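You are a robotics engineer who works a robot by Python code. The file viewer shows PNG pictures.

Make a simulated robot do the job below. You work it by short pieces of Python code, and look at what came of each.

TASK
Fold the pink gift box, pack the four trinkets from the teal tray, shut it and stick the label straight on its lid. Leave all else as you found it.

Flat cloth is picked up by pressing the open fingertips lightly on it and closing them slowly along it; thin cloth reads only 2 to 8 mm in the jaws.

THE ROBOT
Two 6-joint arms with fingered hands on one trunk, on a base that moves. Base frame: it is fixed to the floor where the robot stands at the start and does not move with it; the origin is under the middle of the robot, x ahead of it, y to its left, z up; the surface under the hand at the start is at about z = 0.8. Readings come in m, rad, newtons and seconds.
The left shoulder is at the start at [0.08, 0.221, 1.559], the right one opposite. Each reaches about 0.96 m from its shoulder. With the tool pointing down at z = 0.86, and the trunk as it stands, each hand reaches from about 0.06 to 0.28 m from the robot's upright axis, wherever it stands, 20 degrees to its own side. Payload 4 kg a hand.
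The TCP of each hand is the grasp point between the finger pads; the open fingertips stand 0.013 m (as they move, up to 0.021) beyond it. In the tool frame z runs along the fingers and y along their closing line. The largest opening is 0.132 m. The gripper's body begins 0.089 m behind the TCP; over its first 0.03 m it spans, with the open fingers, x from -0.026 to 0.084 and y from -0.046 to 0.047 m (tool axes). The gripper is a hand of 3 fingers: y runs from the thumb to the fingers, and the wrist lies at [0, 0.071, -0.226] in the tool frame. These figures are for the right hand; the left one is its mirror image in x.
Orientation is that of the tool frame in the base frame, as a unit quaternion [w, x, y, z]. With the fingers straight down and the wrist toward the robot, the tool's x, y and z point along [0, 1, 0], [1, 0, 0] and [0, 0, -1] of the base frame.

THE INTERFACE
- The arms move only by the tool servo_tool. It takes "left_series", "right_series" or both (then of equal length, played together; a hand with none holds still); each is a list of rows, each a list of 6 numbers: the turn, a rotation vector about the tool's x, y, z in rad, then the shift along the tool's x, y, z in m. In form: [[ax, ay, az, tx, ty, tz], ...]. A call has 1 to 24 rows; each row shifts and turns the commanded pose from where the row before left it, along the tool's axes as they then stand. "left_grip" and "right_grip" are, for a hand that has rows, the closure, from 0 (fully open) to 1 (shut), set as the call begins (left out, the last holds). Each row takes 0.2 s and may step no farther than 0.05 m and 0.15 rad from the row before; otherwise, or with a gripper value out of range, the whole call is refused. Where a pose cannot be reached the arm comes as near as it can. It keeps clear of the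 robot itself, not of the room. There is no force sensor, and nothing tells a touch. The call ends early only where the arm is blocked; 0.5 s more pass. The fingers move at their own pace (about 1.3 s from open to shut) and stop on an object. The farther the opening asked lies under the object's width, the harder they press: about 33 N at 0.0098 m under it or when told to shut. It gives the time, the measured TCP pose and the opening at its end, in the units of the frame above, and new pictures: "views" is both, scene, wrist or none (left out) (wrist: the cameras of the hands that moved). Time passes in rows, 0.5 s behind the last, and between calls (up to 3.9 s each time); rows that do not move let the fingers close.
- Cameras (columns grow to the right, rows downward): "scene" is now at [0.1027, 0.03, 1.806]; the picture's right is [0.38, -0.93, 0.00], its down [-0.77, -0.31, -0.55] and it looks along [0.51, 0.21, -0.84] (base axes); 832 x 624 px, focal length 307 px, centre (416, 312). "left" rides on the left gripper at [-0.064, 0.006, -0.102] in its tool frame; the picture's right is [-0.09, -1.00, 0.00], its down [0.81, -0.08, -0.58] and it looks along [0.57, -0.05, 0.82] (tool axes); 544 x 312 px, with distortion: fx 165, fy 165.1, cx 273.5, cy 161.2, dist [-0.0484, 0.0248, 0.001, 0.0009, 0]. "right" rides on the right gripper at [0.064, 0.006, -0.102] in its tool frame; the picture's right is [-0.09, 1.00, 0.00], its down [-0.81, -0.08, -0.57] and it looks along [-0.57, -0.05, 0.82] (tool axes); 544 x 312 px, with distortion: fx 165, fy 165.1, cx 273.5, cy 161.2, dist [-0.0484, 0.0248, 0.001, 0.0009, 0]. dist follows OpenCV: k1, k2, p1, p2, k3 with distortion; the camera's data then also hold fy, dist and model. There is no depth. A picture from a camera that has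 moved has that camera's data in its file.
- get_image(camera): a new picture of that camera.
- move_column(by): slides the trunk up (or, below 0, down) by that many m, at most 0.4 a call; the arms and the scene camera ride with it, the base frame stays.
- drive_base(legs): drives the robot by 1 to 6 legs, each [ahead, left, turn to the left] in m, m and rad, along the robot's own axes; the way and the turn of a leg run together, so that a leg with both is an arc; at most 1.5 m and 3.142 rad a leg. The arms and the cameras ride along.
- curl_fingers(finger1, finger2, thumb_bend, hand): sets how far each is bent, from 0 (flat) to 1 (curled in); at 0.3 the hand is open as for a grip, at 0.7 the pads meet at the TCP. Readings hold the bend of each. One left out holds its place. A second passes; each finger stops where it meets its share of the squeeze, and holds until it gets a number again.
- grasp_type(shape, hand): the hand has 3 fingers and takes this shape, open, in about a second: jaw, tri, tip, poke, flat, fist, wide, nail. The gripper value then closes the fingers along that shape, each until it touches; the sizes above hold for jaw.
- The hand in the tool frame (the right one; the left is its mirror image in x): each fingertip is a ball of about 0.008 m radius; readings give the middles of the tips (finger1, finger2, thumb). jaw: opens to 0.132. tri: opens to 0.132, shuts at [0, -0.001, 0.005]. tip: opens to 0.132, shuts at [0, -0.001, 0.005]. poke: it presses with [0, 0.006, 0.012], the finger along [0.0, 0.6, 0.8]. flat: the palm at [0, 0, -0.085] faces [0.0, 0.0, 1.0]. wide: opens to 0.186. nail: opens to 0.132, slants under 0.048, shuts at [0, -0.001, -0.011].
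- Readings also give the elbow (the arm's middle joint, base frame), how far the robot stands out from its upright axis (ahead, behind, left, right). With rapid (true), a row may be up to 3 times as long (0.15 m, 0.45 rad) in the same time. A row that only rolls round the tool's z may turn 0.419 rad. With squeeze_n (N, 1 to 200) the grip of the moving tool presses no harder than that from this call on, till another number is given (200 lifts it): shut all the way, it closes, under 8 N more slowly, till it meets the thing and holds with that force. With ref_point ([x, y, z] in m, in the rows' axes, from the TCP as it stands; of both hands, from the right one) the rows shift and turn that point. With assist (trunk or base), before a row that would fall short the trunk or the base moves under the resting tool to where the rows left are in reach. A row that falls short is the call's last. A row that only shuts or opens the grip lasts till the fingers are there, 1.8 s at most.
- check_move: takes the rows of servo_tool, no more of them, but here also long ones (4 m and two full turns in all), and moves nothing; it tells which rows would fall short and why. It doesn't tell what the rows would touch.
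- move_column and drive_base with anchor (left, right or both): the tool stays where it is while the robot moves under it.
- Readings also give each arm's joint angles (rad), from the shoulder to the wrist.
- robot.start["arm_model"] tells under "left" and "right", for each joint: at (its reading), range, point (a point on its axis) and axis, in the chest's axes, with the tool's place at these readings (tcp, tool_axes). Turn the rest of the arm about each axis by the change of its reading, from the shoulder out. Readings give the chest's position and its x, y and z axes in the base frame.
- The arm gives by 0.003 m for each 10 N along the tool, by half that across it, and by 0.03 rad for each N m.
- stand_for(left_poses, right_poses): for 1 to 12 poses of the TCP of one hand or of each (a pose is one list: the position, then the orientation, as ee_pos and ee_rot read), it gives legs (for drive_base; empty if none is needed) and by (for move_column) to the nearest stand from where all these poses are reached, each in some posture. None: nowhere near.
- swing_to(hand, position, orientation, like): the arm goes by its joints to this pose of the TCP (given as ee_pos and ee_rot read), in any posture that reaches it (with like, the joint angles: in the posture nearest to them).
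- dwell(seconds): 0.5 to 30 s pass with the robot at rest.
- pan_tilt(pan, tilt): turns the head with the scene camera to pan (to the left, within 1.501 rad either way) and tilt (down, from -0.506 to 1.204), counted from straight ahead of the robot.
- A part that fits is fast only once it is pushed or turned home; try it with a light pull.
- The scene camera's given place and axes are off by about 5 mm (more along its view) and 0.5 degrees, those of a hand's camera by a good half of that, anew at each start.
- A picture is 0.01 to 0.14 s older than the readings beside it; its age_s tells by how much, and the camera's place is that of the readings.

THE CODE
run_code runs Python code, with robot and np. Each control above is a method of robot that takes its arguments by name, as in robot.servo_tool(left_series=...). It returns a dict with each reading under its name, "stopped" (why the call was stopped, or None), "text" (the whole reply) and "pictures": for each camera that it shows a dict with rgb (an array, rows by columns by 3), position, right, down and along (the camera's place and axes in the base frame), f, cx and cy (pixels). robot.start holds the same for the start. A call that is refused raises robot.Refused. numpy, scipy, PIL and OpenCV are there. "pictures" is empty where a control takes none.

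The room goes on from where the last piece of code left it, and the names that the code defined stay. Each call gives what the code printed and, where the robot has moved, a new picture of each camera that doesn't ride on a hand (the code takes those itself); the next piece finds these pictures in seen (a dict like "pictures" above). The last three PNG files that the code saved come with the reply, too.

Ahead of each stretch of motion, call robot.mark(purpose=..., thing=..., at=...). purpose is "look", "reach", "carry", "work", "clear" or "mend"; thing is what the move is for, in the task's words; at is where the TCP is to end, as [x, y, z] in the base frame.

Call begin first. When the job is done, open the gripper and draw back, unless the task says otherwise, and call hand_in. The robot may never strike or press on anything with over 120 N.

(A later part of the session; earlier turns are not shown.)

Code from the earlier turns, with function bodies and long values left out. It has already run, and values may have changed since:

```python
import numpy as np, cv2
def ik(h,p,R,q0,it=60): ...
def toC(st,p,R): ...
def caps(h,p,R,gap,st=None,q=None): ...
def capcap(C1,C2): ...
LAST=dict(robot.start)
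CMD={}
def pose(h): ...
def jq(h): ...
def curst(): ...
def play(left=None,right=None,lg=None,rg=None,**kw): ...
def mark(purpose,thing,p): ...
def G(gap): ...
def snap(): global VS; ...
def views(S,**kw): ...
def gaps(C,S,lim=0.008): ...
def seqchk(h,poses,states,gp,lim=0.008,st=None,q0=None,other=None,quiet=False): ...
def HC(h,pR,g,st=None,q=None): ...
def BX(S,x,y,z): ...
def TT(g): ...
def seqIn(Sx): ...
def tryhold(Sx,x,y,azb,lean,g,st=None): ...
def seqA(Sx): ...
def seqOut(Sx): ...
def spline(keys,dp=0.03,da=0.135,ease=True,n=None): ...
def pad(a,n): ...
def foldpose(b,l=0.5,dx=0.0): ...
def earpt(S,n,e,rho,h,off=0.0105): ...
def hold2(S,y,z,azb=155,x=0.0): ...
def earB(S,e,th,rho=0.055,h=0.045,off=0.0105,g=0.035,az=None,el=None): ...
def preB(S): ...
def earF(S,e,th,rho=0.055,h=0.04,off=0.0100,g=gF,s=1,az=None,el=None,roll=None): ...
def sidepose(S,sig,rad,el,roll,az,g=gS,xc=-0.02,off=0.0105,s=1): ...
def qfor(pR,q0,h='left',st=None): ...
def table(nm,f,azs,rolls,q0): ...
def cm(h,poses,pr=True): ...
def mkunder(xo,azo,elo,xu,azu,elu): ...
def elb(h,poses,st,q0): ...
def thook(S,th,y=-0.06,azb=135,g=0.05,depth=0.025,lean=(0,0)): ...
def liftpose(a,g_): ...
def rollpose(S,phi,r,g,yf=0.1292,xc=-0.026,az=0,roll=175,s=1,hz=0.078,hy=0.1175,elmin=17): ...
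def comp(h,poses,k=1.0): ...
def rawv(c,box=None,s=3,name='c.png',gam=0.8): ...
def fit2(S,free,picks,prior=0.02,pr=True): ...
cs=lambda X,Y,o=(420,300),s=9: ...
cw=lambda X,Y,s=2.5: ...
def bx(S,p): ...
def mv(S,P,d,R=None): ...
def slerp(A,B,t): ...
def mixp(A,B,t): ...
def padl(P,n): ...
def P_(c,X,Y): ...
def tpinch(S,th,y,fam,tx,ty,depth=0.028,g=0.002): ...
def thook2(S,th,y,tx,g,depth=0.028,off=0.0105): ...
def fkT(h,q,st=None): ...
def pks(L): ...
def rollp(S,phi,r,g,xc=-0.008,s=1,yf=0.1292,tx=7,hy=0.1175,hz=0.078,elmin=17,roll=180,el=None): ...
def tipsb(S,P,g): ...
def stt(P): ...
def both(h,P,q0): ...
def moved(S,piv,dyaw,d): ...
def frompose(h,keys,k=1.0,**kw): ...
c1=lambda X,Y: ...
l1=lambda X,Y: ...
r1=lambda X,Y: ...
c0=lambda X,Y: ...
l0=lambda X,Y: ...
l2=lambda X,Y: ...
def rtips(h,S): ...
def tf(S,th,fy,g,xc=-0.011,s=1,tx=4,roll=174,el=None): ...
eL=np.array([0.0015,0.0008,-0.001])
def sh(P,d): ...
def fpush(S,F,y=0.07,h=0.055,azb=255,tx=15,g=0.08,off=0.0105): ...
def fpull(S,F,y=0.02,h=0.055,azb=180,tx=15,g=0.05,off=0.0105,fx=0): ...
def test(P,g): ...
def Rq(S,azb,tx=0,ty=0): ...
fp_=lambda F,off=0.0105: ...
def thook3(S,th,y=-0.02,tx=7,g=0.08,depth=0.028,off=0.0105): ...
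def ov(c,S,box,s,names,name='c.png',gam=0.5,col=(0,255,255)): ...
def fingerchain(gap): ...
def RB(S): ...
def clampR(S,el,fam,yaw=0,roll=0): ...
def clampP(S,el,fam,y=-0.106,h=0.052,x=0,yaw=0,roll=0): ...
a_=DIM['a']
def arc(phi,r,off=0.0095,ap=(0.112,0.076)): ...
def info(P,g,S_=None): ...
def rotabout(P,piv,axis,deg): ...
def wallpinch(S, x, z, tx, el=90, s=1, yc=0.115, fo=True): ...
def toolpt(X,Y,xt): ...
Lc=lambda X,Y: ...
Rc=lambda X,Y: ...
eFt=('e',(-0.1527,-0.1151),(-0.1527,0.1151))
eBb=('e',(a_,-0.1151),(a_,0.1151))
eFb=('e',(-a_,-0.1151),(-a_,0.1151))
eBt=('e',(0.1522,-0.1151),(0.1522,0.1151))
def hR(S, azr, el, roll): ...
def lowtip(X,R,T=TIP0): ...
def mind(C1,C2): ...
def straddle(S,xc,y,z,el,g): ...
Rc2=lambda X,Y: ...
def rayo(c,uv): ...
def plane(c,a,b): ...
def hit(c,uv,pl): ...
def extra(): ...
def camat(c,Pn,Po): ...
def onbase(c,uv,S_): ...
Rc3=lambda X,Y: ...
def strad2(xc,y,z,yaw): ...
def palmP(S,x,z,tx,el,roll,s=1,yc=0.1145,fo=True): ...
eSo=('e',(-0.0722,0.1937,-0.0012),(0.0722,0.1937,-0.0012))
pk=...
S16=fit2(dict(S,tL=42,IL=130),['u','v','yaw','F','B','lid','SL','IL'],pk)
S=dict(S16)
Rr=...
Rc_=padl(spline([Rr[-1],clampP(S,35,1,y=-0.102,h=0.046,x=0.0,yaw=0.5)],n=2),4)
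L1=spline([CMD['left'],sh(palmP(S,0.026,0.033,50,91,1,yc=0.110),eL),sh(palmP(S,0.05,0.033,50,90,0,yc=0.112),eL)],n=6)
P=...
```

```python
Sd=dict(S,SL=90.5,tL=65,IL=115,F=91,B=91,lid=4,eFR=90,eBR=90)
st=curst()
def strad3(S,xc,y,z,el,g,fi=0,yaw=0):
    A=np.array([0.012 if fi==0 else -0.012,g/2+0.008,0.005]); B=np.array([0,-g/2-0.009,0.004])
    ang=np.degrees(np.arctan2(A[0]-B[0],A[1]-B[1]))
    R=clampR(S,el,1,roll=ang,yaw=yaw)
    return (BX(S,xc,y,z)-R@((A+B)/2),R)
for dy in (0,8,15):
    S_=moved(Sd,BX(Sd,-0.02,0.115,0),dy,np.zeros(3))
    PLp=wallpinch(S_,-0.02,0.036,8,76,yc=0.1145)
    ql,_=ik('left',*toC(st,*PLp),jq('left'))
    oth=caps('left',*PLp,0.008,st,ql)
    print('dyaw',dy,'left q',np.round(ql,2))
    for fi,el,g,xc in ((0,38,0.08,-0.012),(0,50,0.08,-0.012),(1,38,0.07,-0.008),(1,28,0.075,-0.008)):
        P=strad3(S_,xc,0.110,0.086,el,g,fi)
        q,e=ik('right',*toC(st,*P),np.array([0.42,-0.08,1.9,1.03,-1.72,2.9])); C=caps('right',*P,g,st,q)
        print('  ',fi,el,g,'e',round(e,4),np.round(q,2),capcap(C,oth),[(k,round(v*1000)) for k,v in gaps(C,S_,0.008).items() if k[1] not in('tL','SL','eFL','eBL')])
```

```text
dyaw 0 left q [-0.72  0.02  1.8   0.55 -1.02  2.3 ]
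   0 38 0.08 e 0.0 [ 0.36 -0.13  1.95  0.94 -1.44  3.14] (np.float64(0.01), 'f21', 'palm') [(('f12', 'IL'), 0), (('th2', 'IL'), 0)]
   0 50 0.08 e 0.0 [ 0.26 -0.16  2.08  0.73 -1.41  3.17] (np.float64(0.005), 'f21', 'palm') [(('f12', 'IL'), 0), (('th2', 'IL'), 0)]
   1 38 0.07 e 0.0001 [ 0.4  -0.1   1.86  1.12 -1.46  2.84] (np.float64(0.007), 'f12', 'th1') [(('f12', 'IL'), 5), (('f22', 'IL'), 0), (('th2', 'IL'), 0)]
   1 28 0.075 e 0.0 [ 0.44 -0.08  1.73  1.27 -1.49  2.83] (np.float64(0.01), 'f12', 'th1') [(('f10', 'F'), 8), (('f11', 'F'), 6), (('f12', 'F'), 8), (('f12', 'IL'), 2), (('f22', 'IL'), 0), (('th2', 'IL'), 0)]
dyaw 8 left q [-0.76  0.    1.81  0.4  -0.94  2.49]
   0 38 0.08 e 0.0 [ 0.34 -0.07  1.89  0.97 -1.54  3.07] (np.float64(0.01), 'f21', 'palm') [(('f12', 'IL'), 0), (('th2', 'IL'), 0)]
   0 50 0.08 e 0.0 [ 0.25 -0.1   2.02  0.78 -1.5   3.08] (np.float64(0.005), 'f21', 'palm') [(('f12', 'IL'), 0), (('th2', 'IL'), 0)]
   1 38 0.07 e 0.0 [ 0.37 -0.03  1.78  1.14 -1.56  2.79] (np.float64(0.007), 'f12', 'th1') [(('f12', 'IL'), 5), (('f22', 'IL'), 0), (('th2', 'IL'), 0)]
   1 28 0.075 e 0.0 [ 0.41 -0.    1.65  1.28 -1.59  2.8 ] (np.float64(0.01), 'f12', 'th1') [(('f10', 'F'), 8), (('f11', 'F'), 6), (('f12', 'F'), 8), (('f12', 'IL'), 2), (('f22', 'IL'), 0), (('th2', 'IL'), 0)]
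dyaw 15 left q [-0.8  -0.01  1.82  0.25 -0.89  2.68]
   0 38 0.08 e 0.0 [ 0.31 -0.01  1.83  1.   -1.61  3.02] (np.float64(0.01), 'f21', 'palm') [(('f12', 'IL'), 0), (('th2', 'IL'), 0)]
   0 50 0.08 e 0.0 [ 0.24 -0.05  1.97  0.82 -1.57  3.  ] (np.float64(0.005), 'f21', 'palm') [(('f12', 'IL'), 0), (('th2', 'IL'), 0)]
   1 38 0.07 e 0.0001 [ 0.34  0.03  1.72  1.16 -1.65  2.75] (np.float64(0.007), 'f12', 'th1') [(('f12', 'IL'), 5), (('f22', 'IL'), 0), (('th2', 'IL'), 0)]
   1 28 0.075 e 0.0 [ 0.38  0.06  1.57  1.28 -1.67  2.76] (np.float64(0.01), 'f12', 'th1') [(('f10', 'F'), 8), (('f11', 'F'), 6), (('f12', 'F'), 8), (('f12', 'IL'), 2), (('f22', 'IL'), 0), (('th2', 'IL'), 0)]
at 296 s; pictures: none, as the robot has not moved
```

```python
kl=[CMD['left'],sh(palmP(S,0.02,0.036,47,92,0,yc=0.110),eL),sh(palmP(S,0.002,0.044,28,86,0,yc=0.110),eL),sh(wallpinch(S,-0.02,0.046,8,78,yc=0.111),eL)]
L1=spline(kl,dp=0.02,da=0.11)
seqchk('left',L1,[dict(S,tL=55,IL=100)]*len(L1),[0.04]*len(L1),lim=0.004,other=HC('right',pose('right'),0.16))
cm('left',L1)
mark('mend','pink gift box',L1[-1][0])
play(left=L1,lg=G(0.042))
print(LAST['left_fingertips'],rtips('left',S)); print(LAST['right_finger_gap'],rtips('right',S))
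snap(); views(dict(S,tL=55,IL=100))
```

```text
left 9 rows; ikerr 0.0000 margin [0.8  1.17 0.76 2.22 0.94 0.2 ] max step 0.21 other (np.float64(0.078), 'wrist', 'elbow', 0) q end [-0.73  0.05  1.8   0.5  -1.07  2.35]
    ('f20', 'SL') rows 0-0 min 2.5 mm at 0
    ('f20', 'tL') rows 0-0 min 3.8 mm at 0
    ('th2', 'IL') rows 0-8 min -8.0 mm at 0
    ('palm', 'F') rows 0-0 min -5.5 mm at 0
    ('palm', 'eFL') rows 0-0 min -3.6 mm at 0
    ('palm', 'SL') rows 0-0 min -6.1 mm at 0
    ('palm', 'tL') rows 0-0 min -12.5 mm at 0
    ('palm', 'IL') rows 0-0 min -11.5 mm at 0
    ('body', 'F') rows 0-0 min -10.1 mm at 0
    ('body', 'eFL') rows 0-0 min -3.6 mm at 0
    ('body', 'SL') rows 0-0 min -5.3 mm at 0
    ('body', 'tL') rows 0-0 min -12.5 mm at 0
    ('body', 'IL') rows 0-0 min -12.9 mm at 0
   CM: every row is in reach
left p [0.6083 0.3778 0.8544] err mm [-2.6  0.2  2.5] deg [-0.1 -0.2 -0. ] gap 0.0415 q [-0.74  0.03  1.83  0.49 -1.07  2.36]
right p [0.7138 0.1879 0.8503] err mm [ 0.6 -0.8  1.3] deg [ 0.  -0.   0.1] gap 0.159 q [ 0.76  0.3   1.26  1.11 -1.69  2.65]
[[-0.0125, 0.0272, 0.0052], [0.0123, 0.0253, 0.0054], [-0.0003, -0.0312, 0.0038]] [array([-0.0073,  0.1386,  0.0425]), array([-0.0318,  0.1367,  0.0391]), array([-0.0213,  0.0819,  0.0543])]
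0.159 [array([-0.085 , -0.1126,  0.0383]), array([-0.0877, -0.1003,  0.0597]), array([ 0.0834, -0.1029,  0.048 ])]
at 301 s; pictures: scene, a.png, b.png
```

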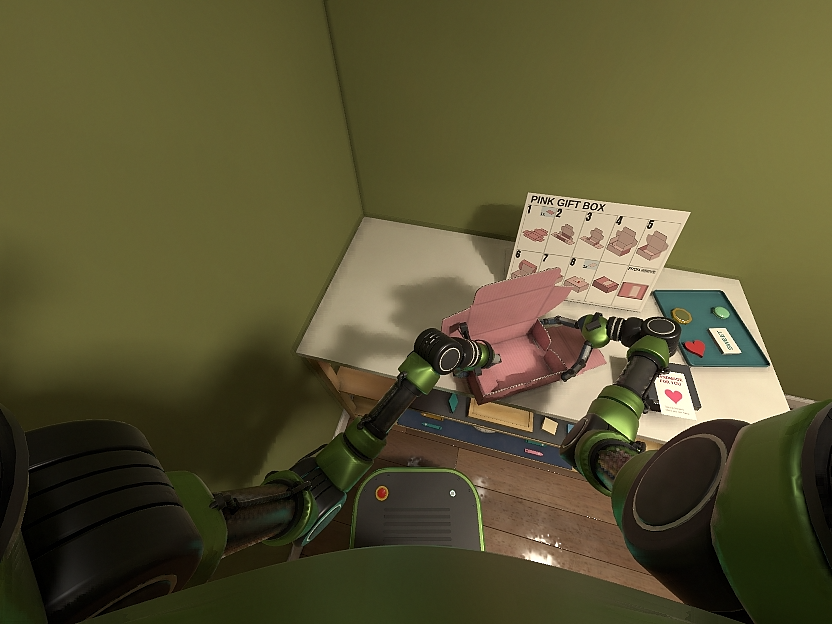

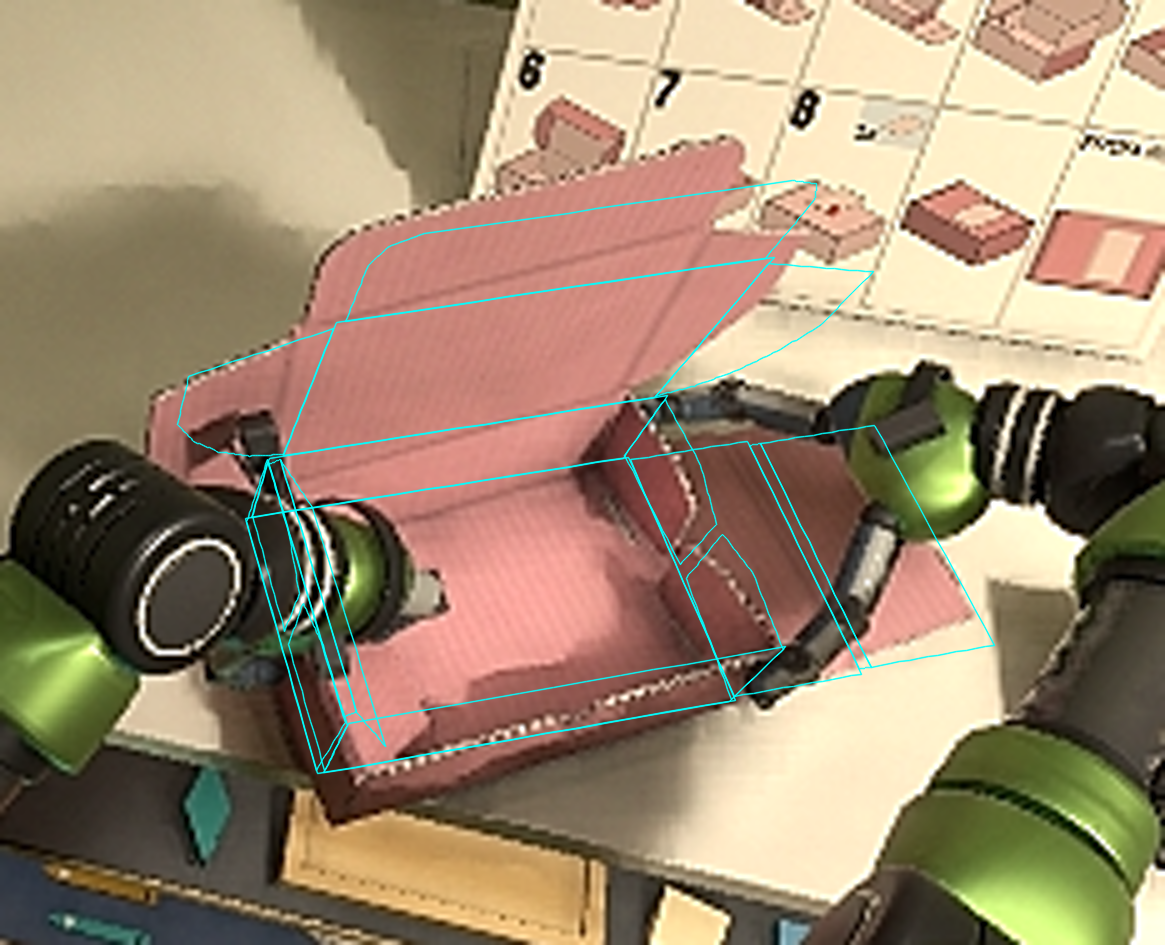

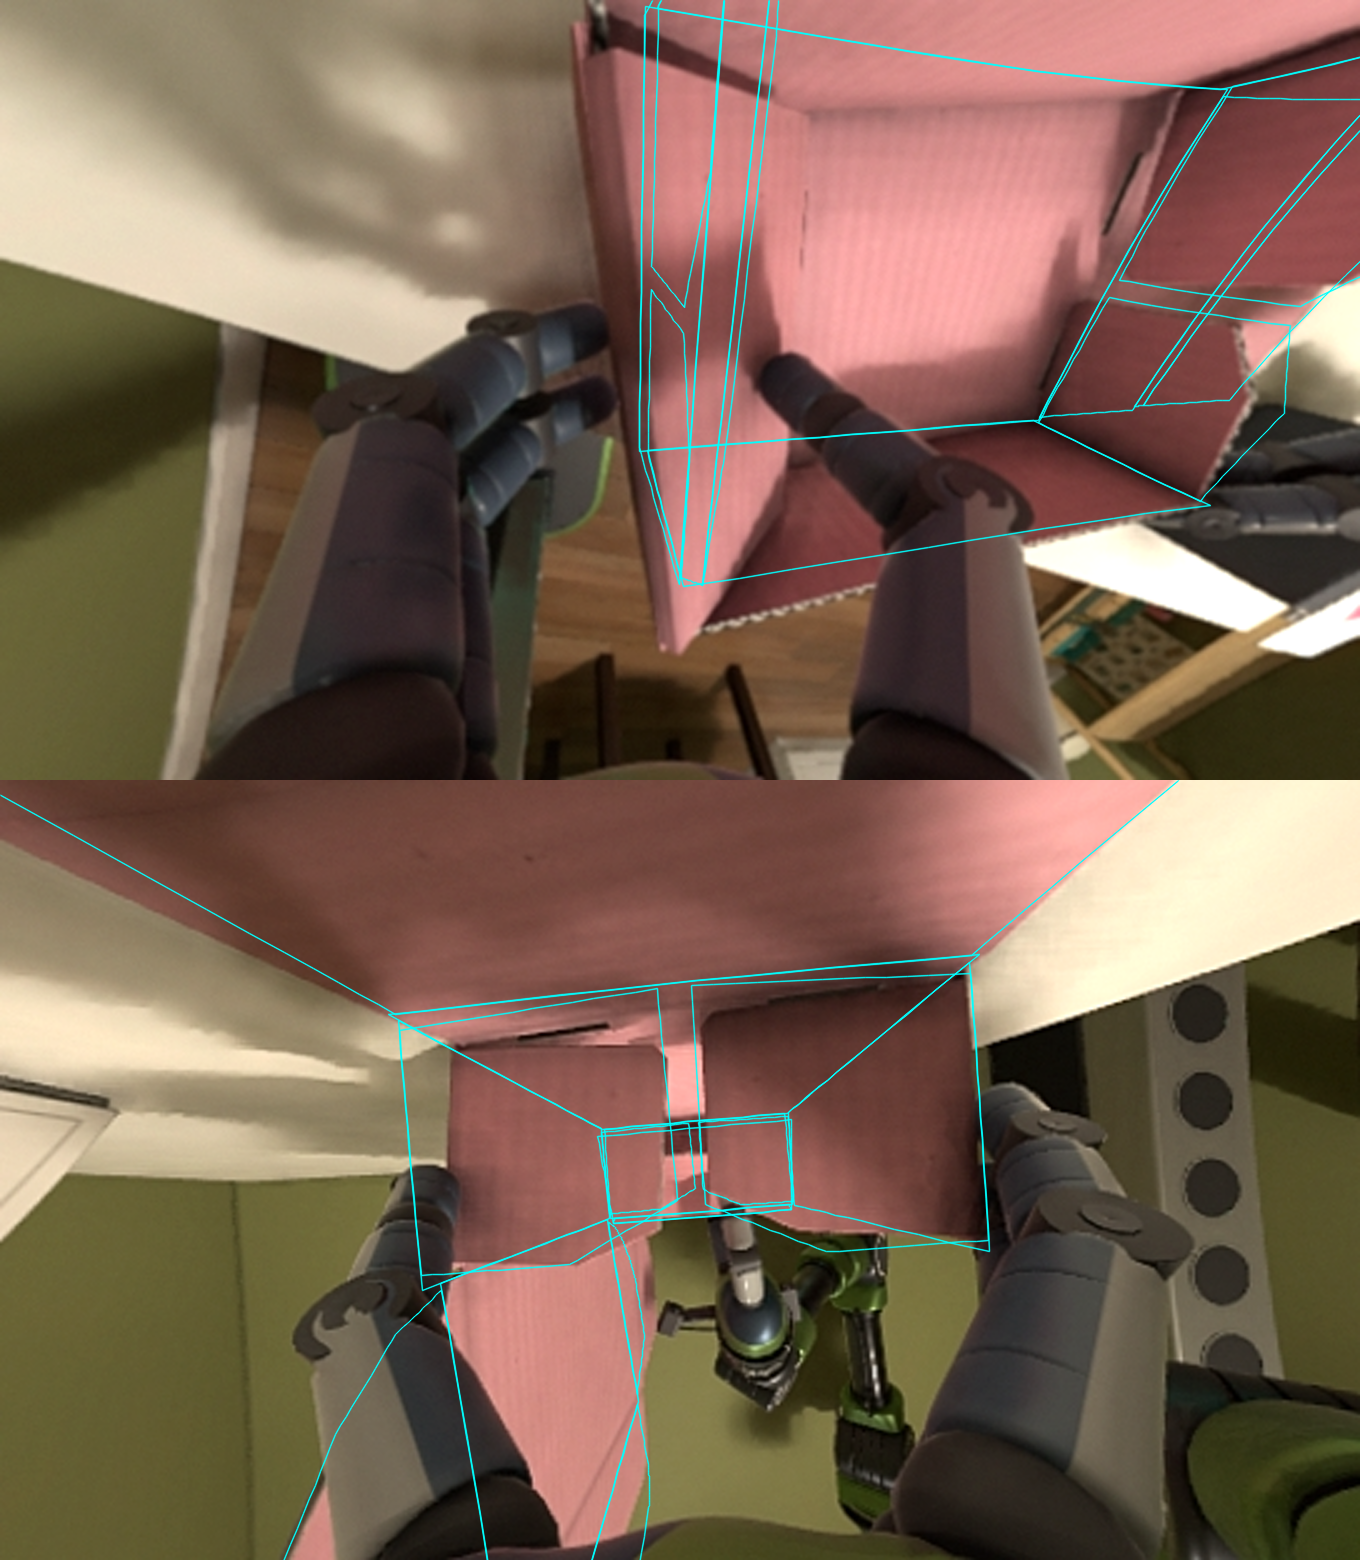

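```python
pk=pks([('scene','dL',(0.2717,0.1736),155,398),('scene','dR',(0.2717,-0.1736),810,237),('scene','IR',(-0.0722,-0.2747),975,615),('scene','B',(0.1522,-0.1151),630,398),('scene','B',(a_,-0.1151),578,470),
('scene','lid',(0.3027,-0.105),712,228),('scene','F',eFt,370,775),('scene','F',eFt,720,668),('scene','F',(-a_,0.1187,-0.002),335,825),('scene','F',('e',(-a_,-0.1151,-0.002),(-a_,0.1151,-0.002)),680,715),
('left','B',eBb,815,112),('left','B',eBb,1110,101),('left','F',eFb,795,465),('left','F',(-a_,-0.1151),1040,420),('left','F',eFt,710,628),('left','F',eFt,1130,523),
('left','SL',(0.0752,0.1937,-0.001),577,25),('left','SL',(-0.0752,0.1937,-0.001),660,648),('left','IL',(0.0722,0.2007,-0.001),605,55),('left','IL',(-0.0722,0.2007,-0.001),679,653),('left','IL',(0.0722,0.2747,-0.0012),806,113),('left','IL',(-0.0722,0.2747,-0.0012),787,470),
('left','base',(0.025,-0.111),1107,233),('left','base',(0.057,-0.111),1141,153),
('right','B',(a_,-0.1165,-0.0015),452,1045),('right','F',(-a_,-0.1165,-0.0015),968,977),('right','B',(0.15,-0.1165,-0.0015),447,1263),('right','F',(-0.15,-0.1165,-0.0015),985,1238),
('right','base',(0.025,-0.111),608,1026),('right','base',(0.057,-0.111),520,1038)])
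S17=fit2(moved(dict(S,tL=45,IL=95,B=85),BX(S,-0.05,-0.11,0),8,np.zeros(3)),['u','v','yaw','F','B','lid','SL','tL','IL'],pk)
print(rtips('left',S17)); print(rtips('right',S17))
```

```text
{'u': 0.6559, 'v': 0.2888, 'yaw': 29.4702, 'F': 90.8036, 'B': 86.8331, 'lid': 1.1863, 'SL': 90.2953, 'tL': 35.8232, 'IL': 96.5913} res [-0.7  1.1 -0.4  0.2 -1.3  0.9 -0.5 -0.7  2.3 -1.1 -1.   0.  -1.3 -0.5 -2.1 -0.1  0.7 -3.8 -2.5 -0.3 -5.5  0.3  0.2 -0.2 -1.2  5.1 -2.4 -3.6  5.3 -1.6 -1.7 -1.9 -0.8 -3.1 -5.3 14.9 -3.7  0.9 -2.5  0.1 -4.1 -0.4 -0.5
 -3.4  0.2  1.7  0.4  0.2 -1.5  0.1 -3.3  0.9]
[array([0.0189, 0.1247, 0.0425]), array([-0.0057,  0.1255,  0.0391]), array([-0.001 ,  0.0698,  0.0543])]
[array([-0.085 , -0.1168,  0.0383]), array([-0.0863, -0.1043,  0.0597]), array([ 0.0835, -0.1251,  0.048 ])]
at 301 s; pictures: none, as the robot has not moved
```

```python
S=dict(S17)
Rr=spline([CMD['right'],clampP(S,35,1,y=-0.116,h=0.046,x=0.0,yaw=-1),clampP(S,35,1,y=-0.106,h=0.046,x=0.0,yaw=1)],n=5)
Rc_=padl(spline([Rr[-1],clampP(S,35,1,y=-0.102,h=0.046,x=0.0,yaw=1)],n=2),4)
Pl=sh(tf(S,(0.075,0.058),0.132,0.042,xc=-0.003,tx=11,roll=178),eL); info(Pl,0.042); info(pose('left'),0.042)
Ll=spline([CMD['left'],Pl],n=5)
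seqchk('right',Rr,[S]*5,[0.18]*5,lim=0.004,other=HC('left',pose('left'),0.04))
seqchk('left',Ll,[S]*5,[0.042]*5,lim=0.006)
cm('right',Rr+Rc_); cm('left',Ll)
mark('mend','pink gift box',Rc_[-1][0])
play(left=[CMD['left']]+Ll,right=[CMD['right']]+Rr,rg=1-0.182/0.186)
print(LAST['right_finger_gap'],rtips('right',S))
play(right=Rc_,rg=1-0.154/0.186,squeeze_n=12)
print(LAST['right_finger_gap'],rtips('right',S)); print(rtips('left',S))
snap(); views(dict(S,F=91,B=91,lid=3))
```

```text
tcp [-0.001   0.105   0.0532] z [ 0.1908 -0.2534 -0.9484] tips [[-0.0109, 0.1316, 0.0389], [0.0127, 0.132, 0.0435], [-0.0013, 0.075, 0.057]] q [-0.78 -0.03  1.88  0.37 -0.94  2.47]
tcp [0.0024 0.1009 0.0514] z [ 0.1158 -0.2248 -0.9675] tips [[-0.005, 0.1291, 0.0388], [0.0187, 0.1266, 0.0422], [-0.0011, 0.0709, 0.0538]] q [-0.74  0.03  1.83  0.5  -1.08  2.35]
right 5 rows; ikerr 0.0001 margin [1.12 1.46 1.16 1.76 0.26 0.37] max step 0.02 other (np.float64(0.165), 'elbow', 'body', 4) q end [ 0.71  0.33  1.21  1.1  -1.75  2.6 ]
left 5 rows; ikerr 0.0000 margin [1.08 1.12 0.68 2.38 0.95 0.53] max step 0.03 other (9,) q end [-0.78 -0.03  1.88  0.37 -0.94  2.47]
    ('f12', 'eBL') rows 0-4 min 0.1 mm at 0
    ('f12', 'SL') rows 0-4 min -3.3 mm at 0
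    ('f22', 'eFL') rows 0-4 min 2.2 mm at 0
    ('f22', 'SL') rows 0-4 min -1.2 mm at 0
    ('th2', 'IL') rows 0-4 min -3.6 mm at 0
   CM: every row is in reach
   CM: every row is in reach
left p [0.6014 0.3789 0.8561] err mm [-2.  -0.8 -0.1] deg [ 0.3  0.3 -0.2] gap 0.0411 q [-0.8  -0.03  1.89  0.35 -0.95  2.49]
right p [0.7087 0.1952 0.8496] err mm [ 0.7 -1.3  0.6] deg [ 0.2  0.1 -0.3] gap 0.1801 q [ 0.72  0.33  1.21  1.1  -1.75  2.6 ]
0.1801 [array([-0.098 , -0.1232,  0.042 ]), array([-0.1014, -0.1123,  0.063 ]), array([ 0.0995, -0.1156,  0.0535])]
left p [0.6011 0.3798 0.8565] err mm [-2.2  0.2  0.3] deg [ 0.3  0.3 -0.2] gap 0.0415 q [-0.8  -0.04  1.89  0.35 -0.95  2.49]
right p [0.7077 0.1985 0.8497] err mm [ 1.6 -1.4  0.7] deg [ 0.3  0.1 -0.5] gap 0.1652 q [ 0.72  0.32  1.23  1.11 -1.75  2.61]
0.1652 [array([-0.0851, -0.1141,  0.0387]), array([-0.0911, -0.1027,  0.0601]), array([ 0.0881, -0.1061,  0.049 ])]
[array([0.0114, 0.1312, 0.0447]), array([-0.0126,  0.1302,  0.0403]), array([-0.0037,  0.0751,  0.057 ])]
at 305 s; pictures: scene, a.png, b.png
```

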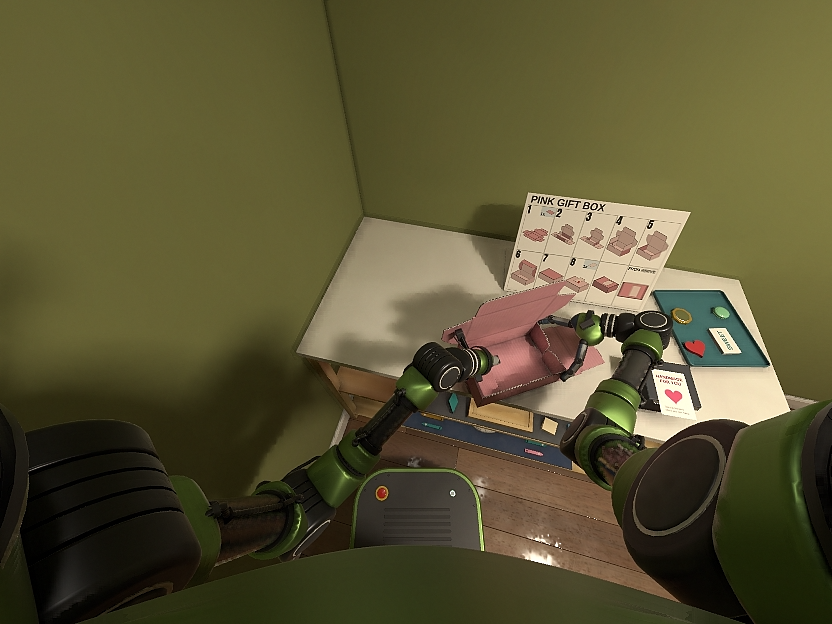

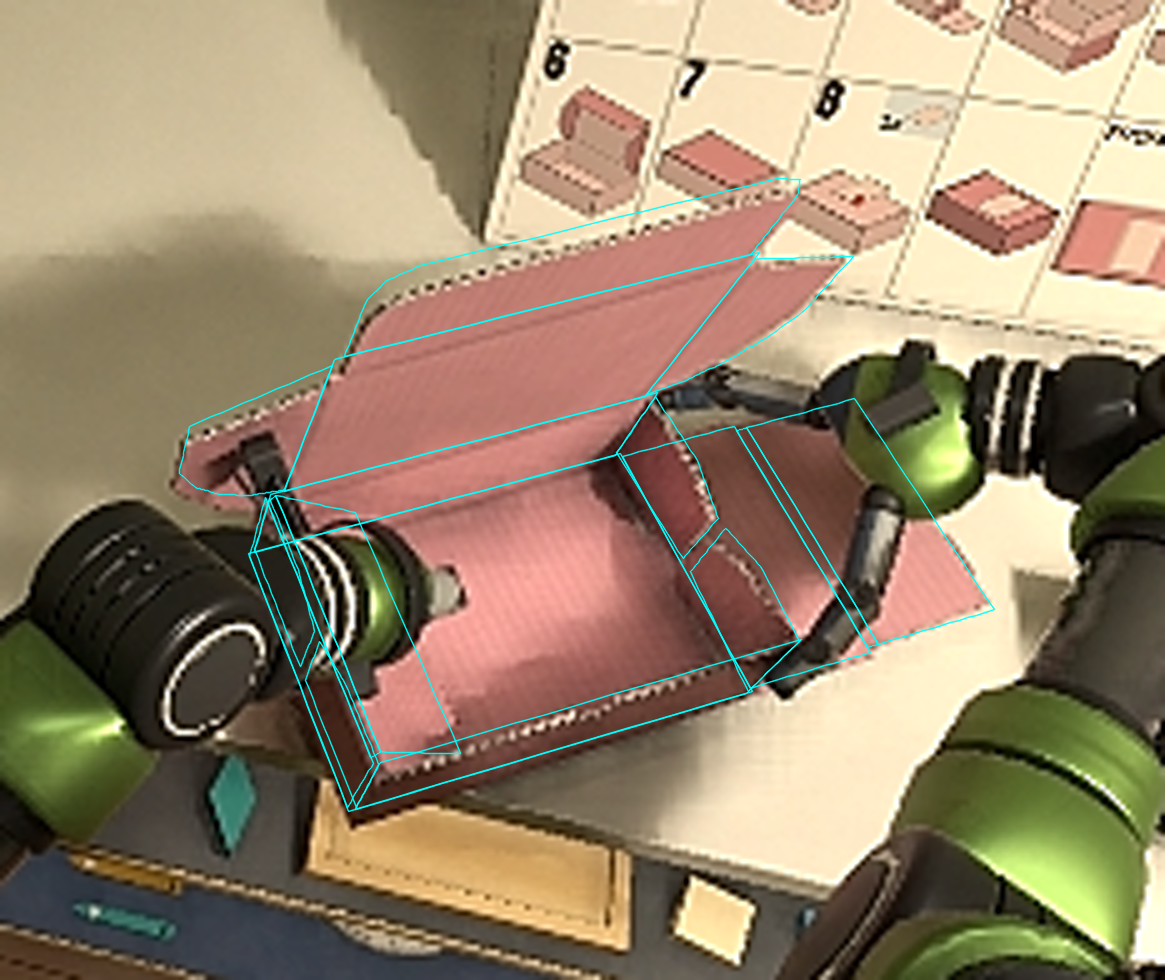

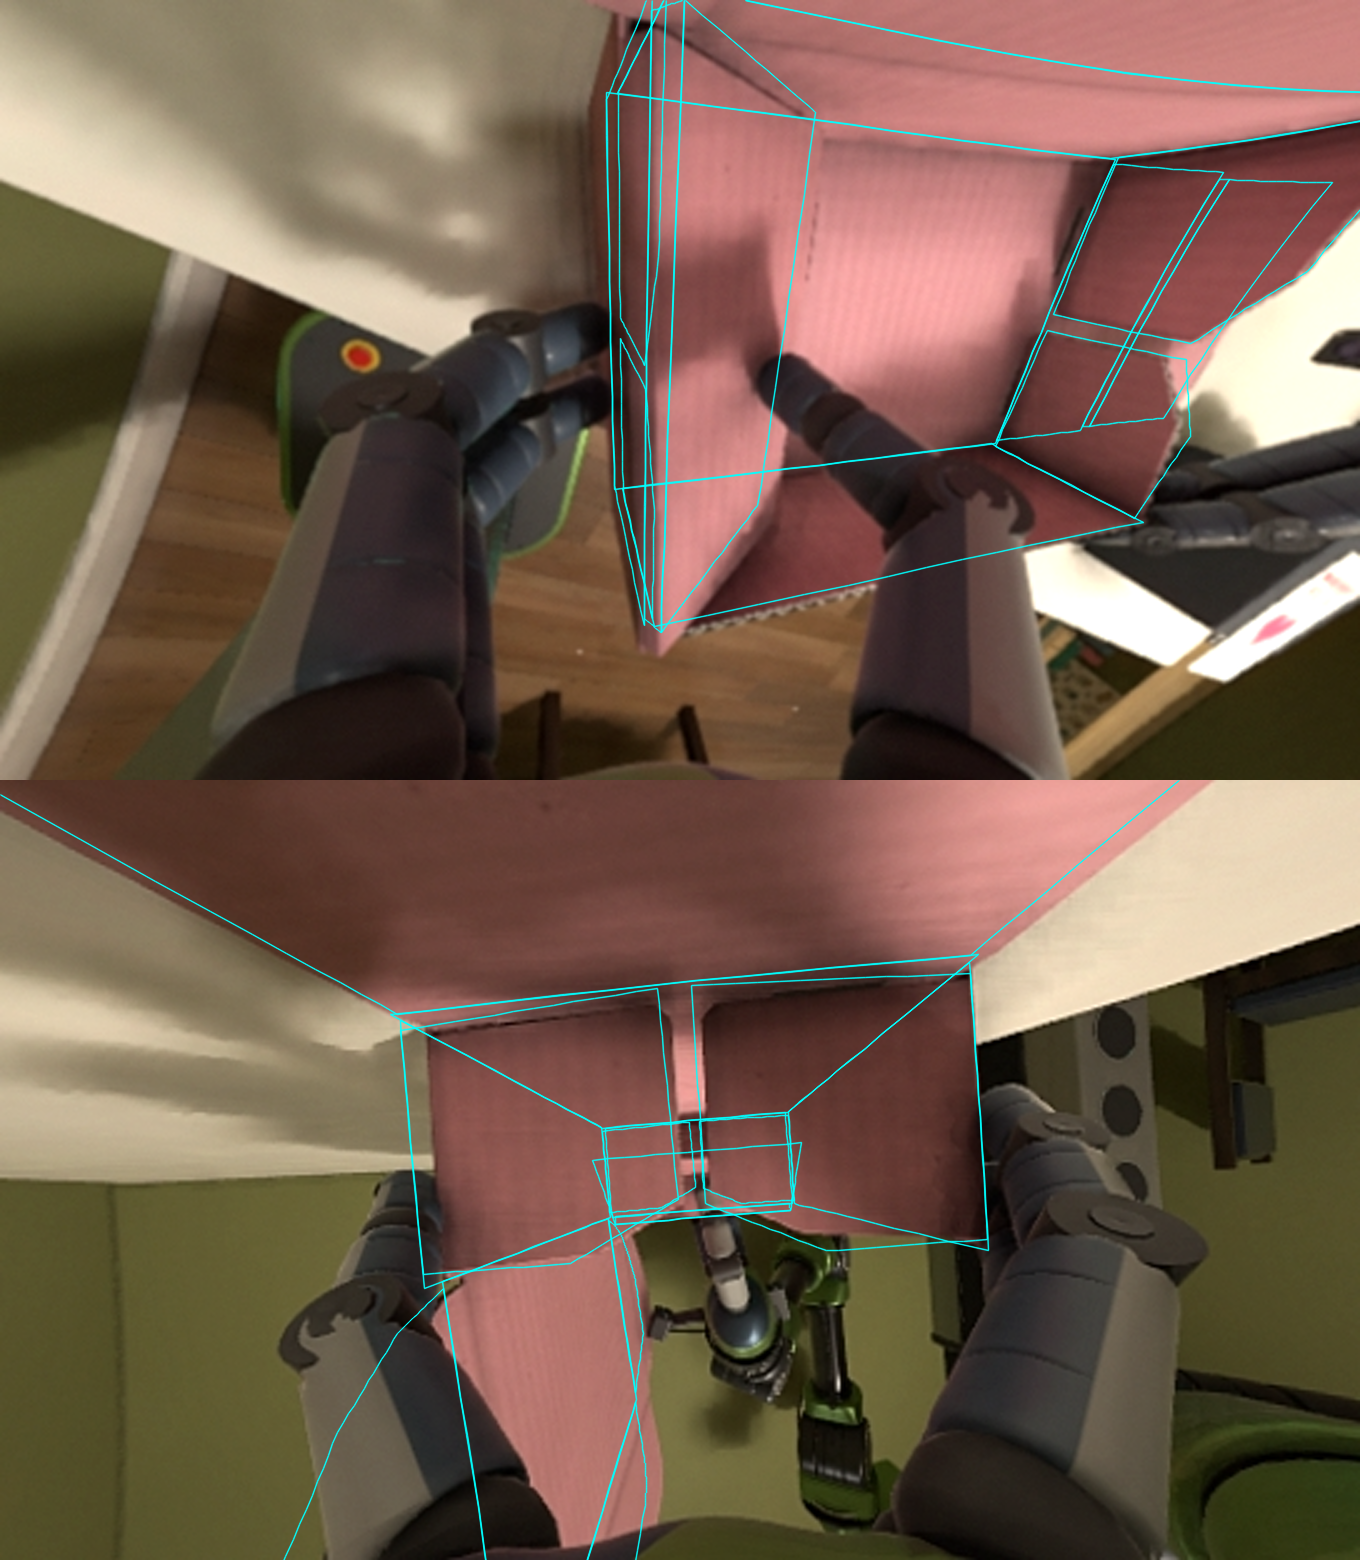

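```python
S=moved(S,BX(S,0,0,0),1.3,RB(S)@np.array([-0.003,0.004,0])); S.update(F=91,B=91,lid=4)
K=[]
for phi,r,g in [(146,0.040,0.032),(163,0.040,0.021)]:
    P=sh(tf(S,arc(phi,r),0.129,g,xc=-0.004,tx=11,roll=179),eL); K.append(P); info(P,g)
Pp=sh(wallpinch(S,-0.004,0.034,11,77,yc=0.1145),eL); info(Pp,0.009)
La=spline([CMD['left'],K[0]],n=3); Lb=spline([K[0],K[1]],n=3); Lc_=padl(spline([K[1],Pp],n=3),4)
seqchk('left',La+Lb+Lc_,[dict(S,tL=70,IL=110)]*10,[0.032]*3+[0.021]*3+[0.009]*4,lim=0.006)
cm('left',La+Lb+Lc_)
mark('work','pink gift box',Pp[0])
play(left=La,lg=G(0.033),squeeze_n=24); print(rtips('left',S))
play(left=Lb,lg=G(0.021)); print(rtips('left',S))
play(left=Lc_,lg=1.0); print(LAST['left_fingertips'],rtips('left',S)); extra()
print(LAST['right_finger_gap'],rtips('right',S))
snap(); views(dict(S,tL=70,IL=110))
```

```text
tcp [-0.0026  0.1068  0.0444] z [ 0.1908 -0.2605 -0.9464] tips [[-0.013, 0.1283, 0.0311], [0.0105, 0.1291, 0.0356], [-0.0023, 0.0817, 0.0472]] q [-0.8  -0.06  1.89  0.33 -0.89  2.53]
tcp [-0.0027  0.111   0.0414] z [ 0.1908 -0.1055 -0.9759] tips [[-0.0132, 0.1288, 0.0323], [0.0103, 0.1289, 0.0369], [-0.0023, 0.0911, 0.0395]] q [-0.84  0.01  1.85  0.21 -1.06  2.6 ]
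tcp [-0.003   0.1153  0.0368] z [ 0.1859 -0.225  -0.9565] tips [[-0.0134, 0.1264, 0.027], [0.0102, 0.1264, 0.0316], [-0.0029, 0.1013, 0.036]] q [-0.79 -0.06  1.88  0.34 -0.93  2.5 ]
left 10 rows; ikerr 0.0001 margin [1.03 1.09 0.68 2.5  0.94 0.4 ] max step 0.08 other (9,) q end [-0.79 -0.06  1.88  0.34 -0.93  2.5 ]
    ('f12', 'eBL') rows 0-9 min -2.2 mm at 6
    ('f12', 'SL') rows 0-9 min -5.6 mm at 6
    ('f12', 'IL') rows 0-7 min 4.0 mm at 6
    ('f22', 'eFL') rows 0-9 min -2.2 mm at 6
    ('f22', 'eBL') rows 0-0 min 4.7 mm at 0
    ('f22', 'SL') rows 0-9 min -5.7 mm at 6
    ('f22', 'IL') rows 0-7 min 3.9 mm at 6
    ('cam', 'dL') rows 0-9 min -0.6 mm at 0
    ('th2', 'IL') rows 6-9 min -1.1 mm at 8
    ('th2', 'eFL') rows 8-9 min 5.1 mm at 8
   CM: every row is in reach
left p [0.5913 0.3814 0.8491] err mm [-3.   0.2  1.7] deg [ 0.  -0.1 -0.3] gap 0.0308 q [-0.82 -0.07  1.9   0.31 -0.89  2.54]
right p [0.707  0.1967 0.8501] err mm [ 1.  -3.2  1.1] deg [0.2 0.2 0.4] gap 0.16 q [ 0.72  0.33  1.22  1.1  -1.76  2.6 ]
[array([0.0075, 0.1268, 0.0398]), array([-0.0156,  0.1265,  0.0344]), array([-0.005 ,  0.0854,  0.0498])]
left p [0.5896 0.3858 0.8452] err mm [-2.6  1.1  0.8] deg [ 0.1 -0.4 -0.3] gap 0.0195 q [-0.85  0.    1.86  0.2  -1.06  2.62]
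right p [0.707  0.1971 0.8502] err mm [ 1.  -2.8  1.2] deg [-0.   0.2  0.5] gap 0.1586 q [ 0.72  0.33  1.22  1.1  -1.76  2.6 ]
[array([0.008 , 0.1259, 0.0387]), array([-0.0155,  0.1267,  0.0345]), array([-0.004 ,  0.0969,  0.0416])]
left p [0.5881 0.3891 0.8422] err mm [-1.6  0.8  2.4] deg [ 0.3 -0.1  0.1] gap 0.0167 q [-0.81 -0.07  1.89  0.31 -0.94  2.52]
right p [0.7065 0.1978 0.8503] err mm [ 0.5 -2.1  1.3] deg [-0.   0.2  0.5] gap 0.1579 q [ 0.72  0.33  1.22  1.1  -1.76  2.6 ]
[[-0.0122, 0.0086, 0.004], [0.0125, 0.0091, 0.0015], [-0.0001, -0.0133, 0.0006]] [array([0.0091, 0.1243, 0.0359]), array([-0.0156,  0.1254,  0.0334]), array([-0.0043,  0.1037,  0.0415])]
['t: 309.5'] None
0.1579 [array([-0.0822, -0.1156,  0.0373]), array([-0.0845, -0.1031,  0.0589]), array([ 0.085 , -0.1098,  0.0486])]
at 310 s; pictures: scene, a.png, b.png
```

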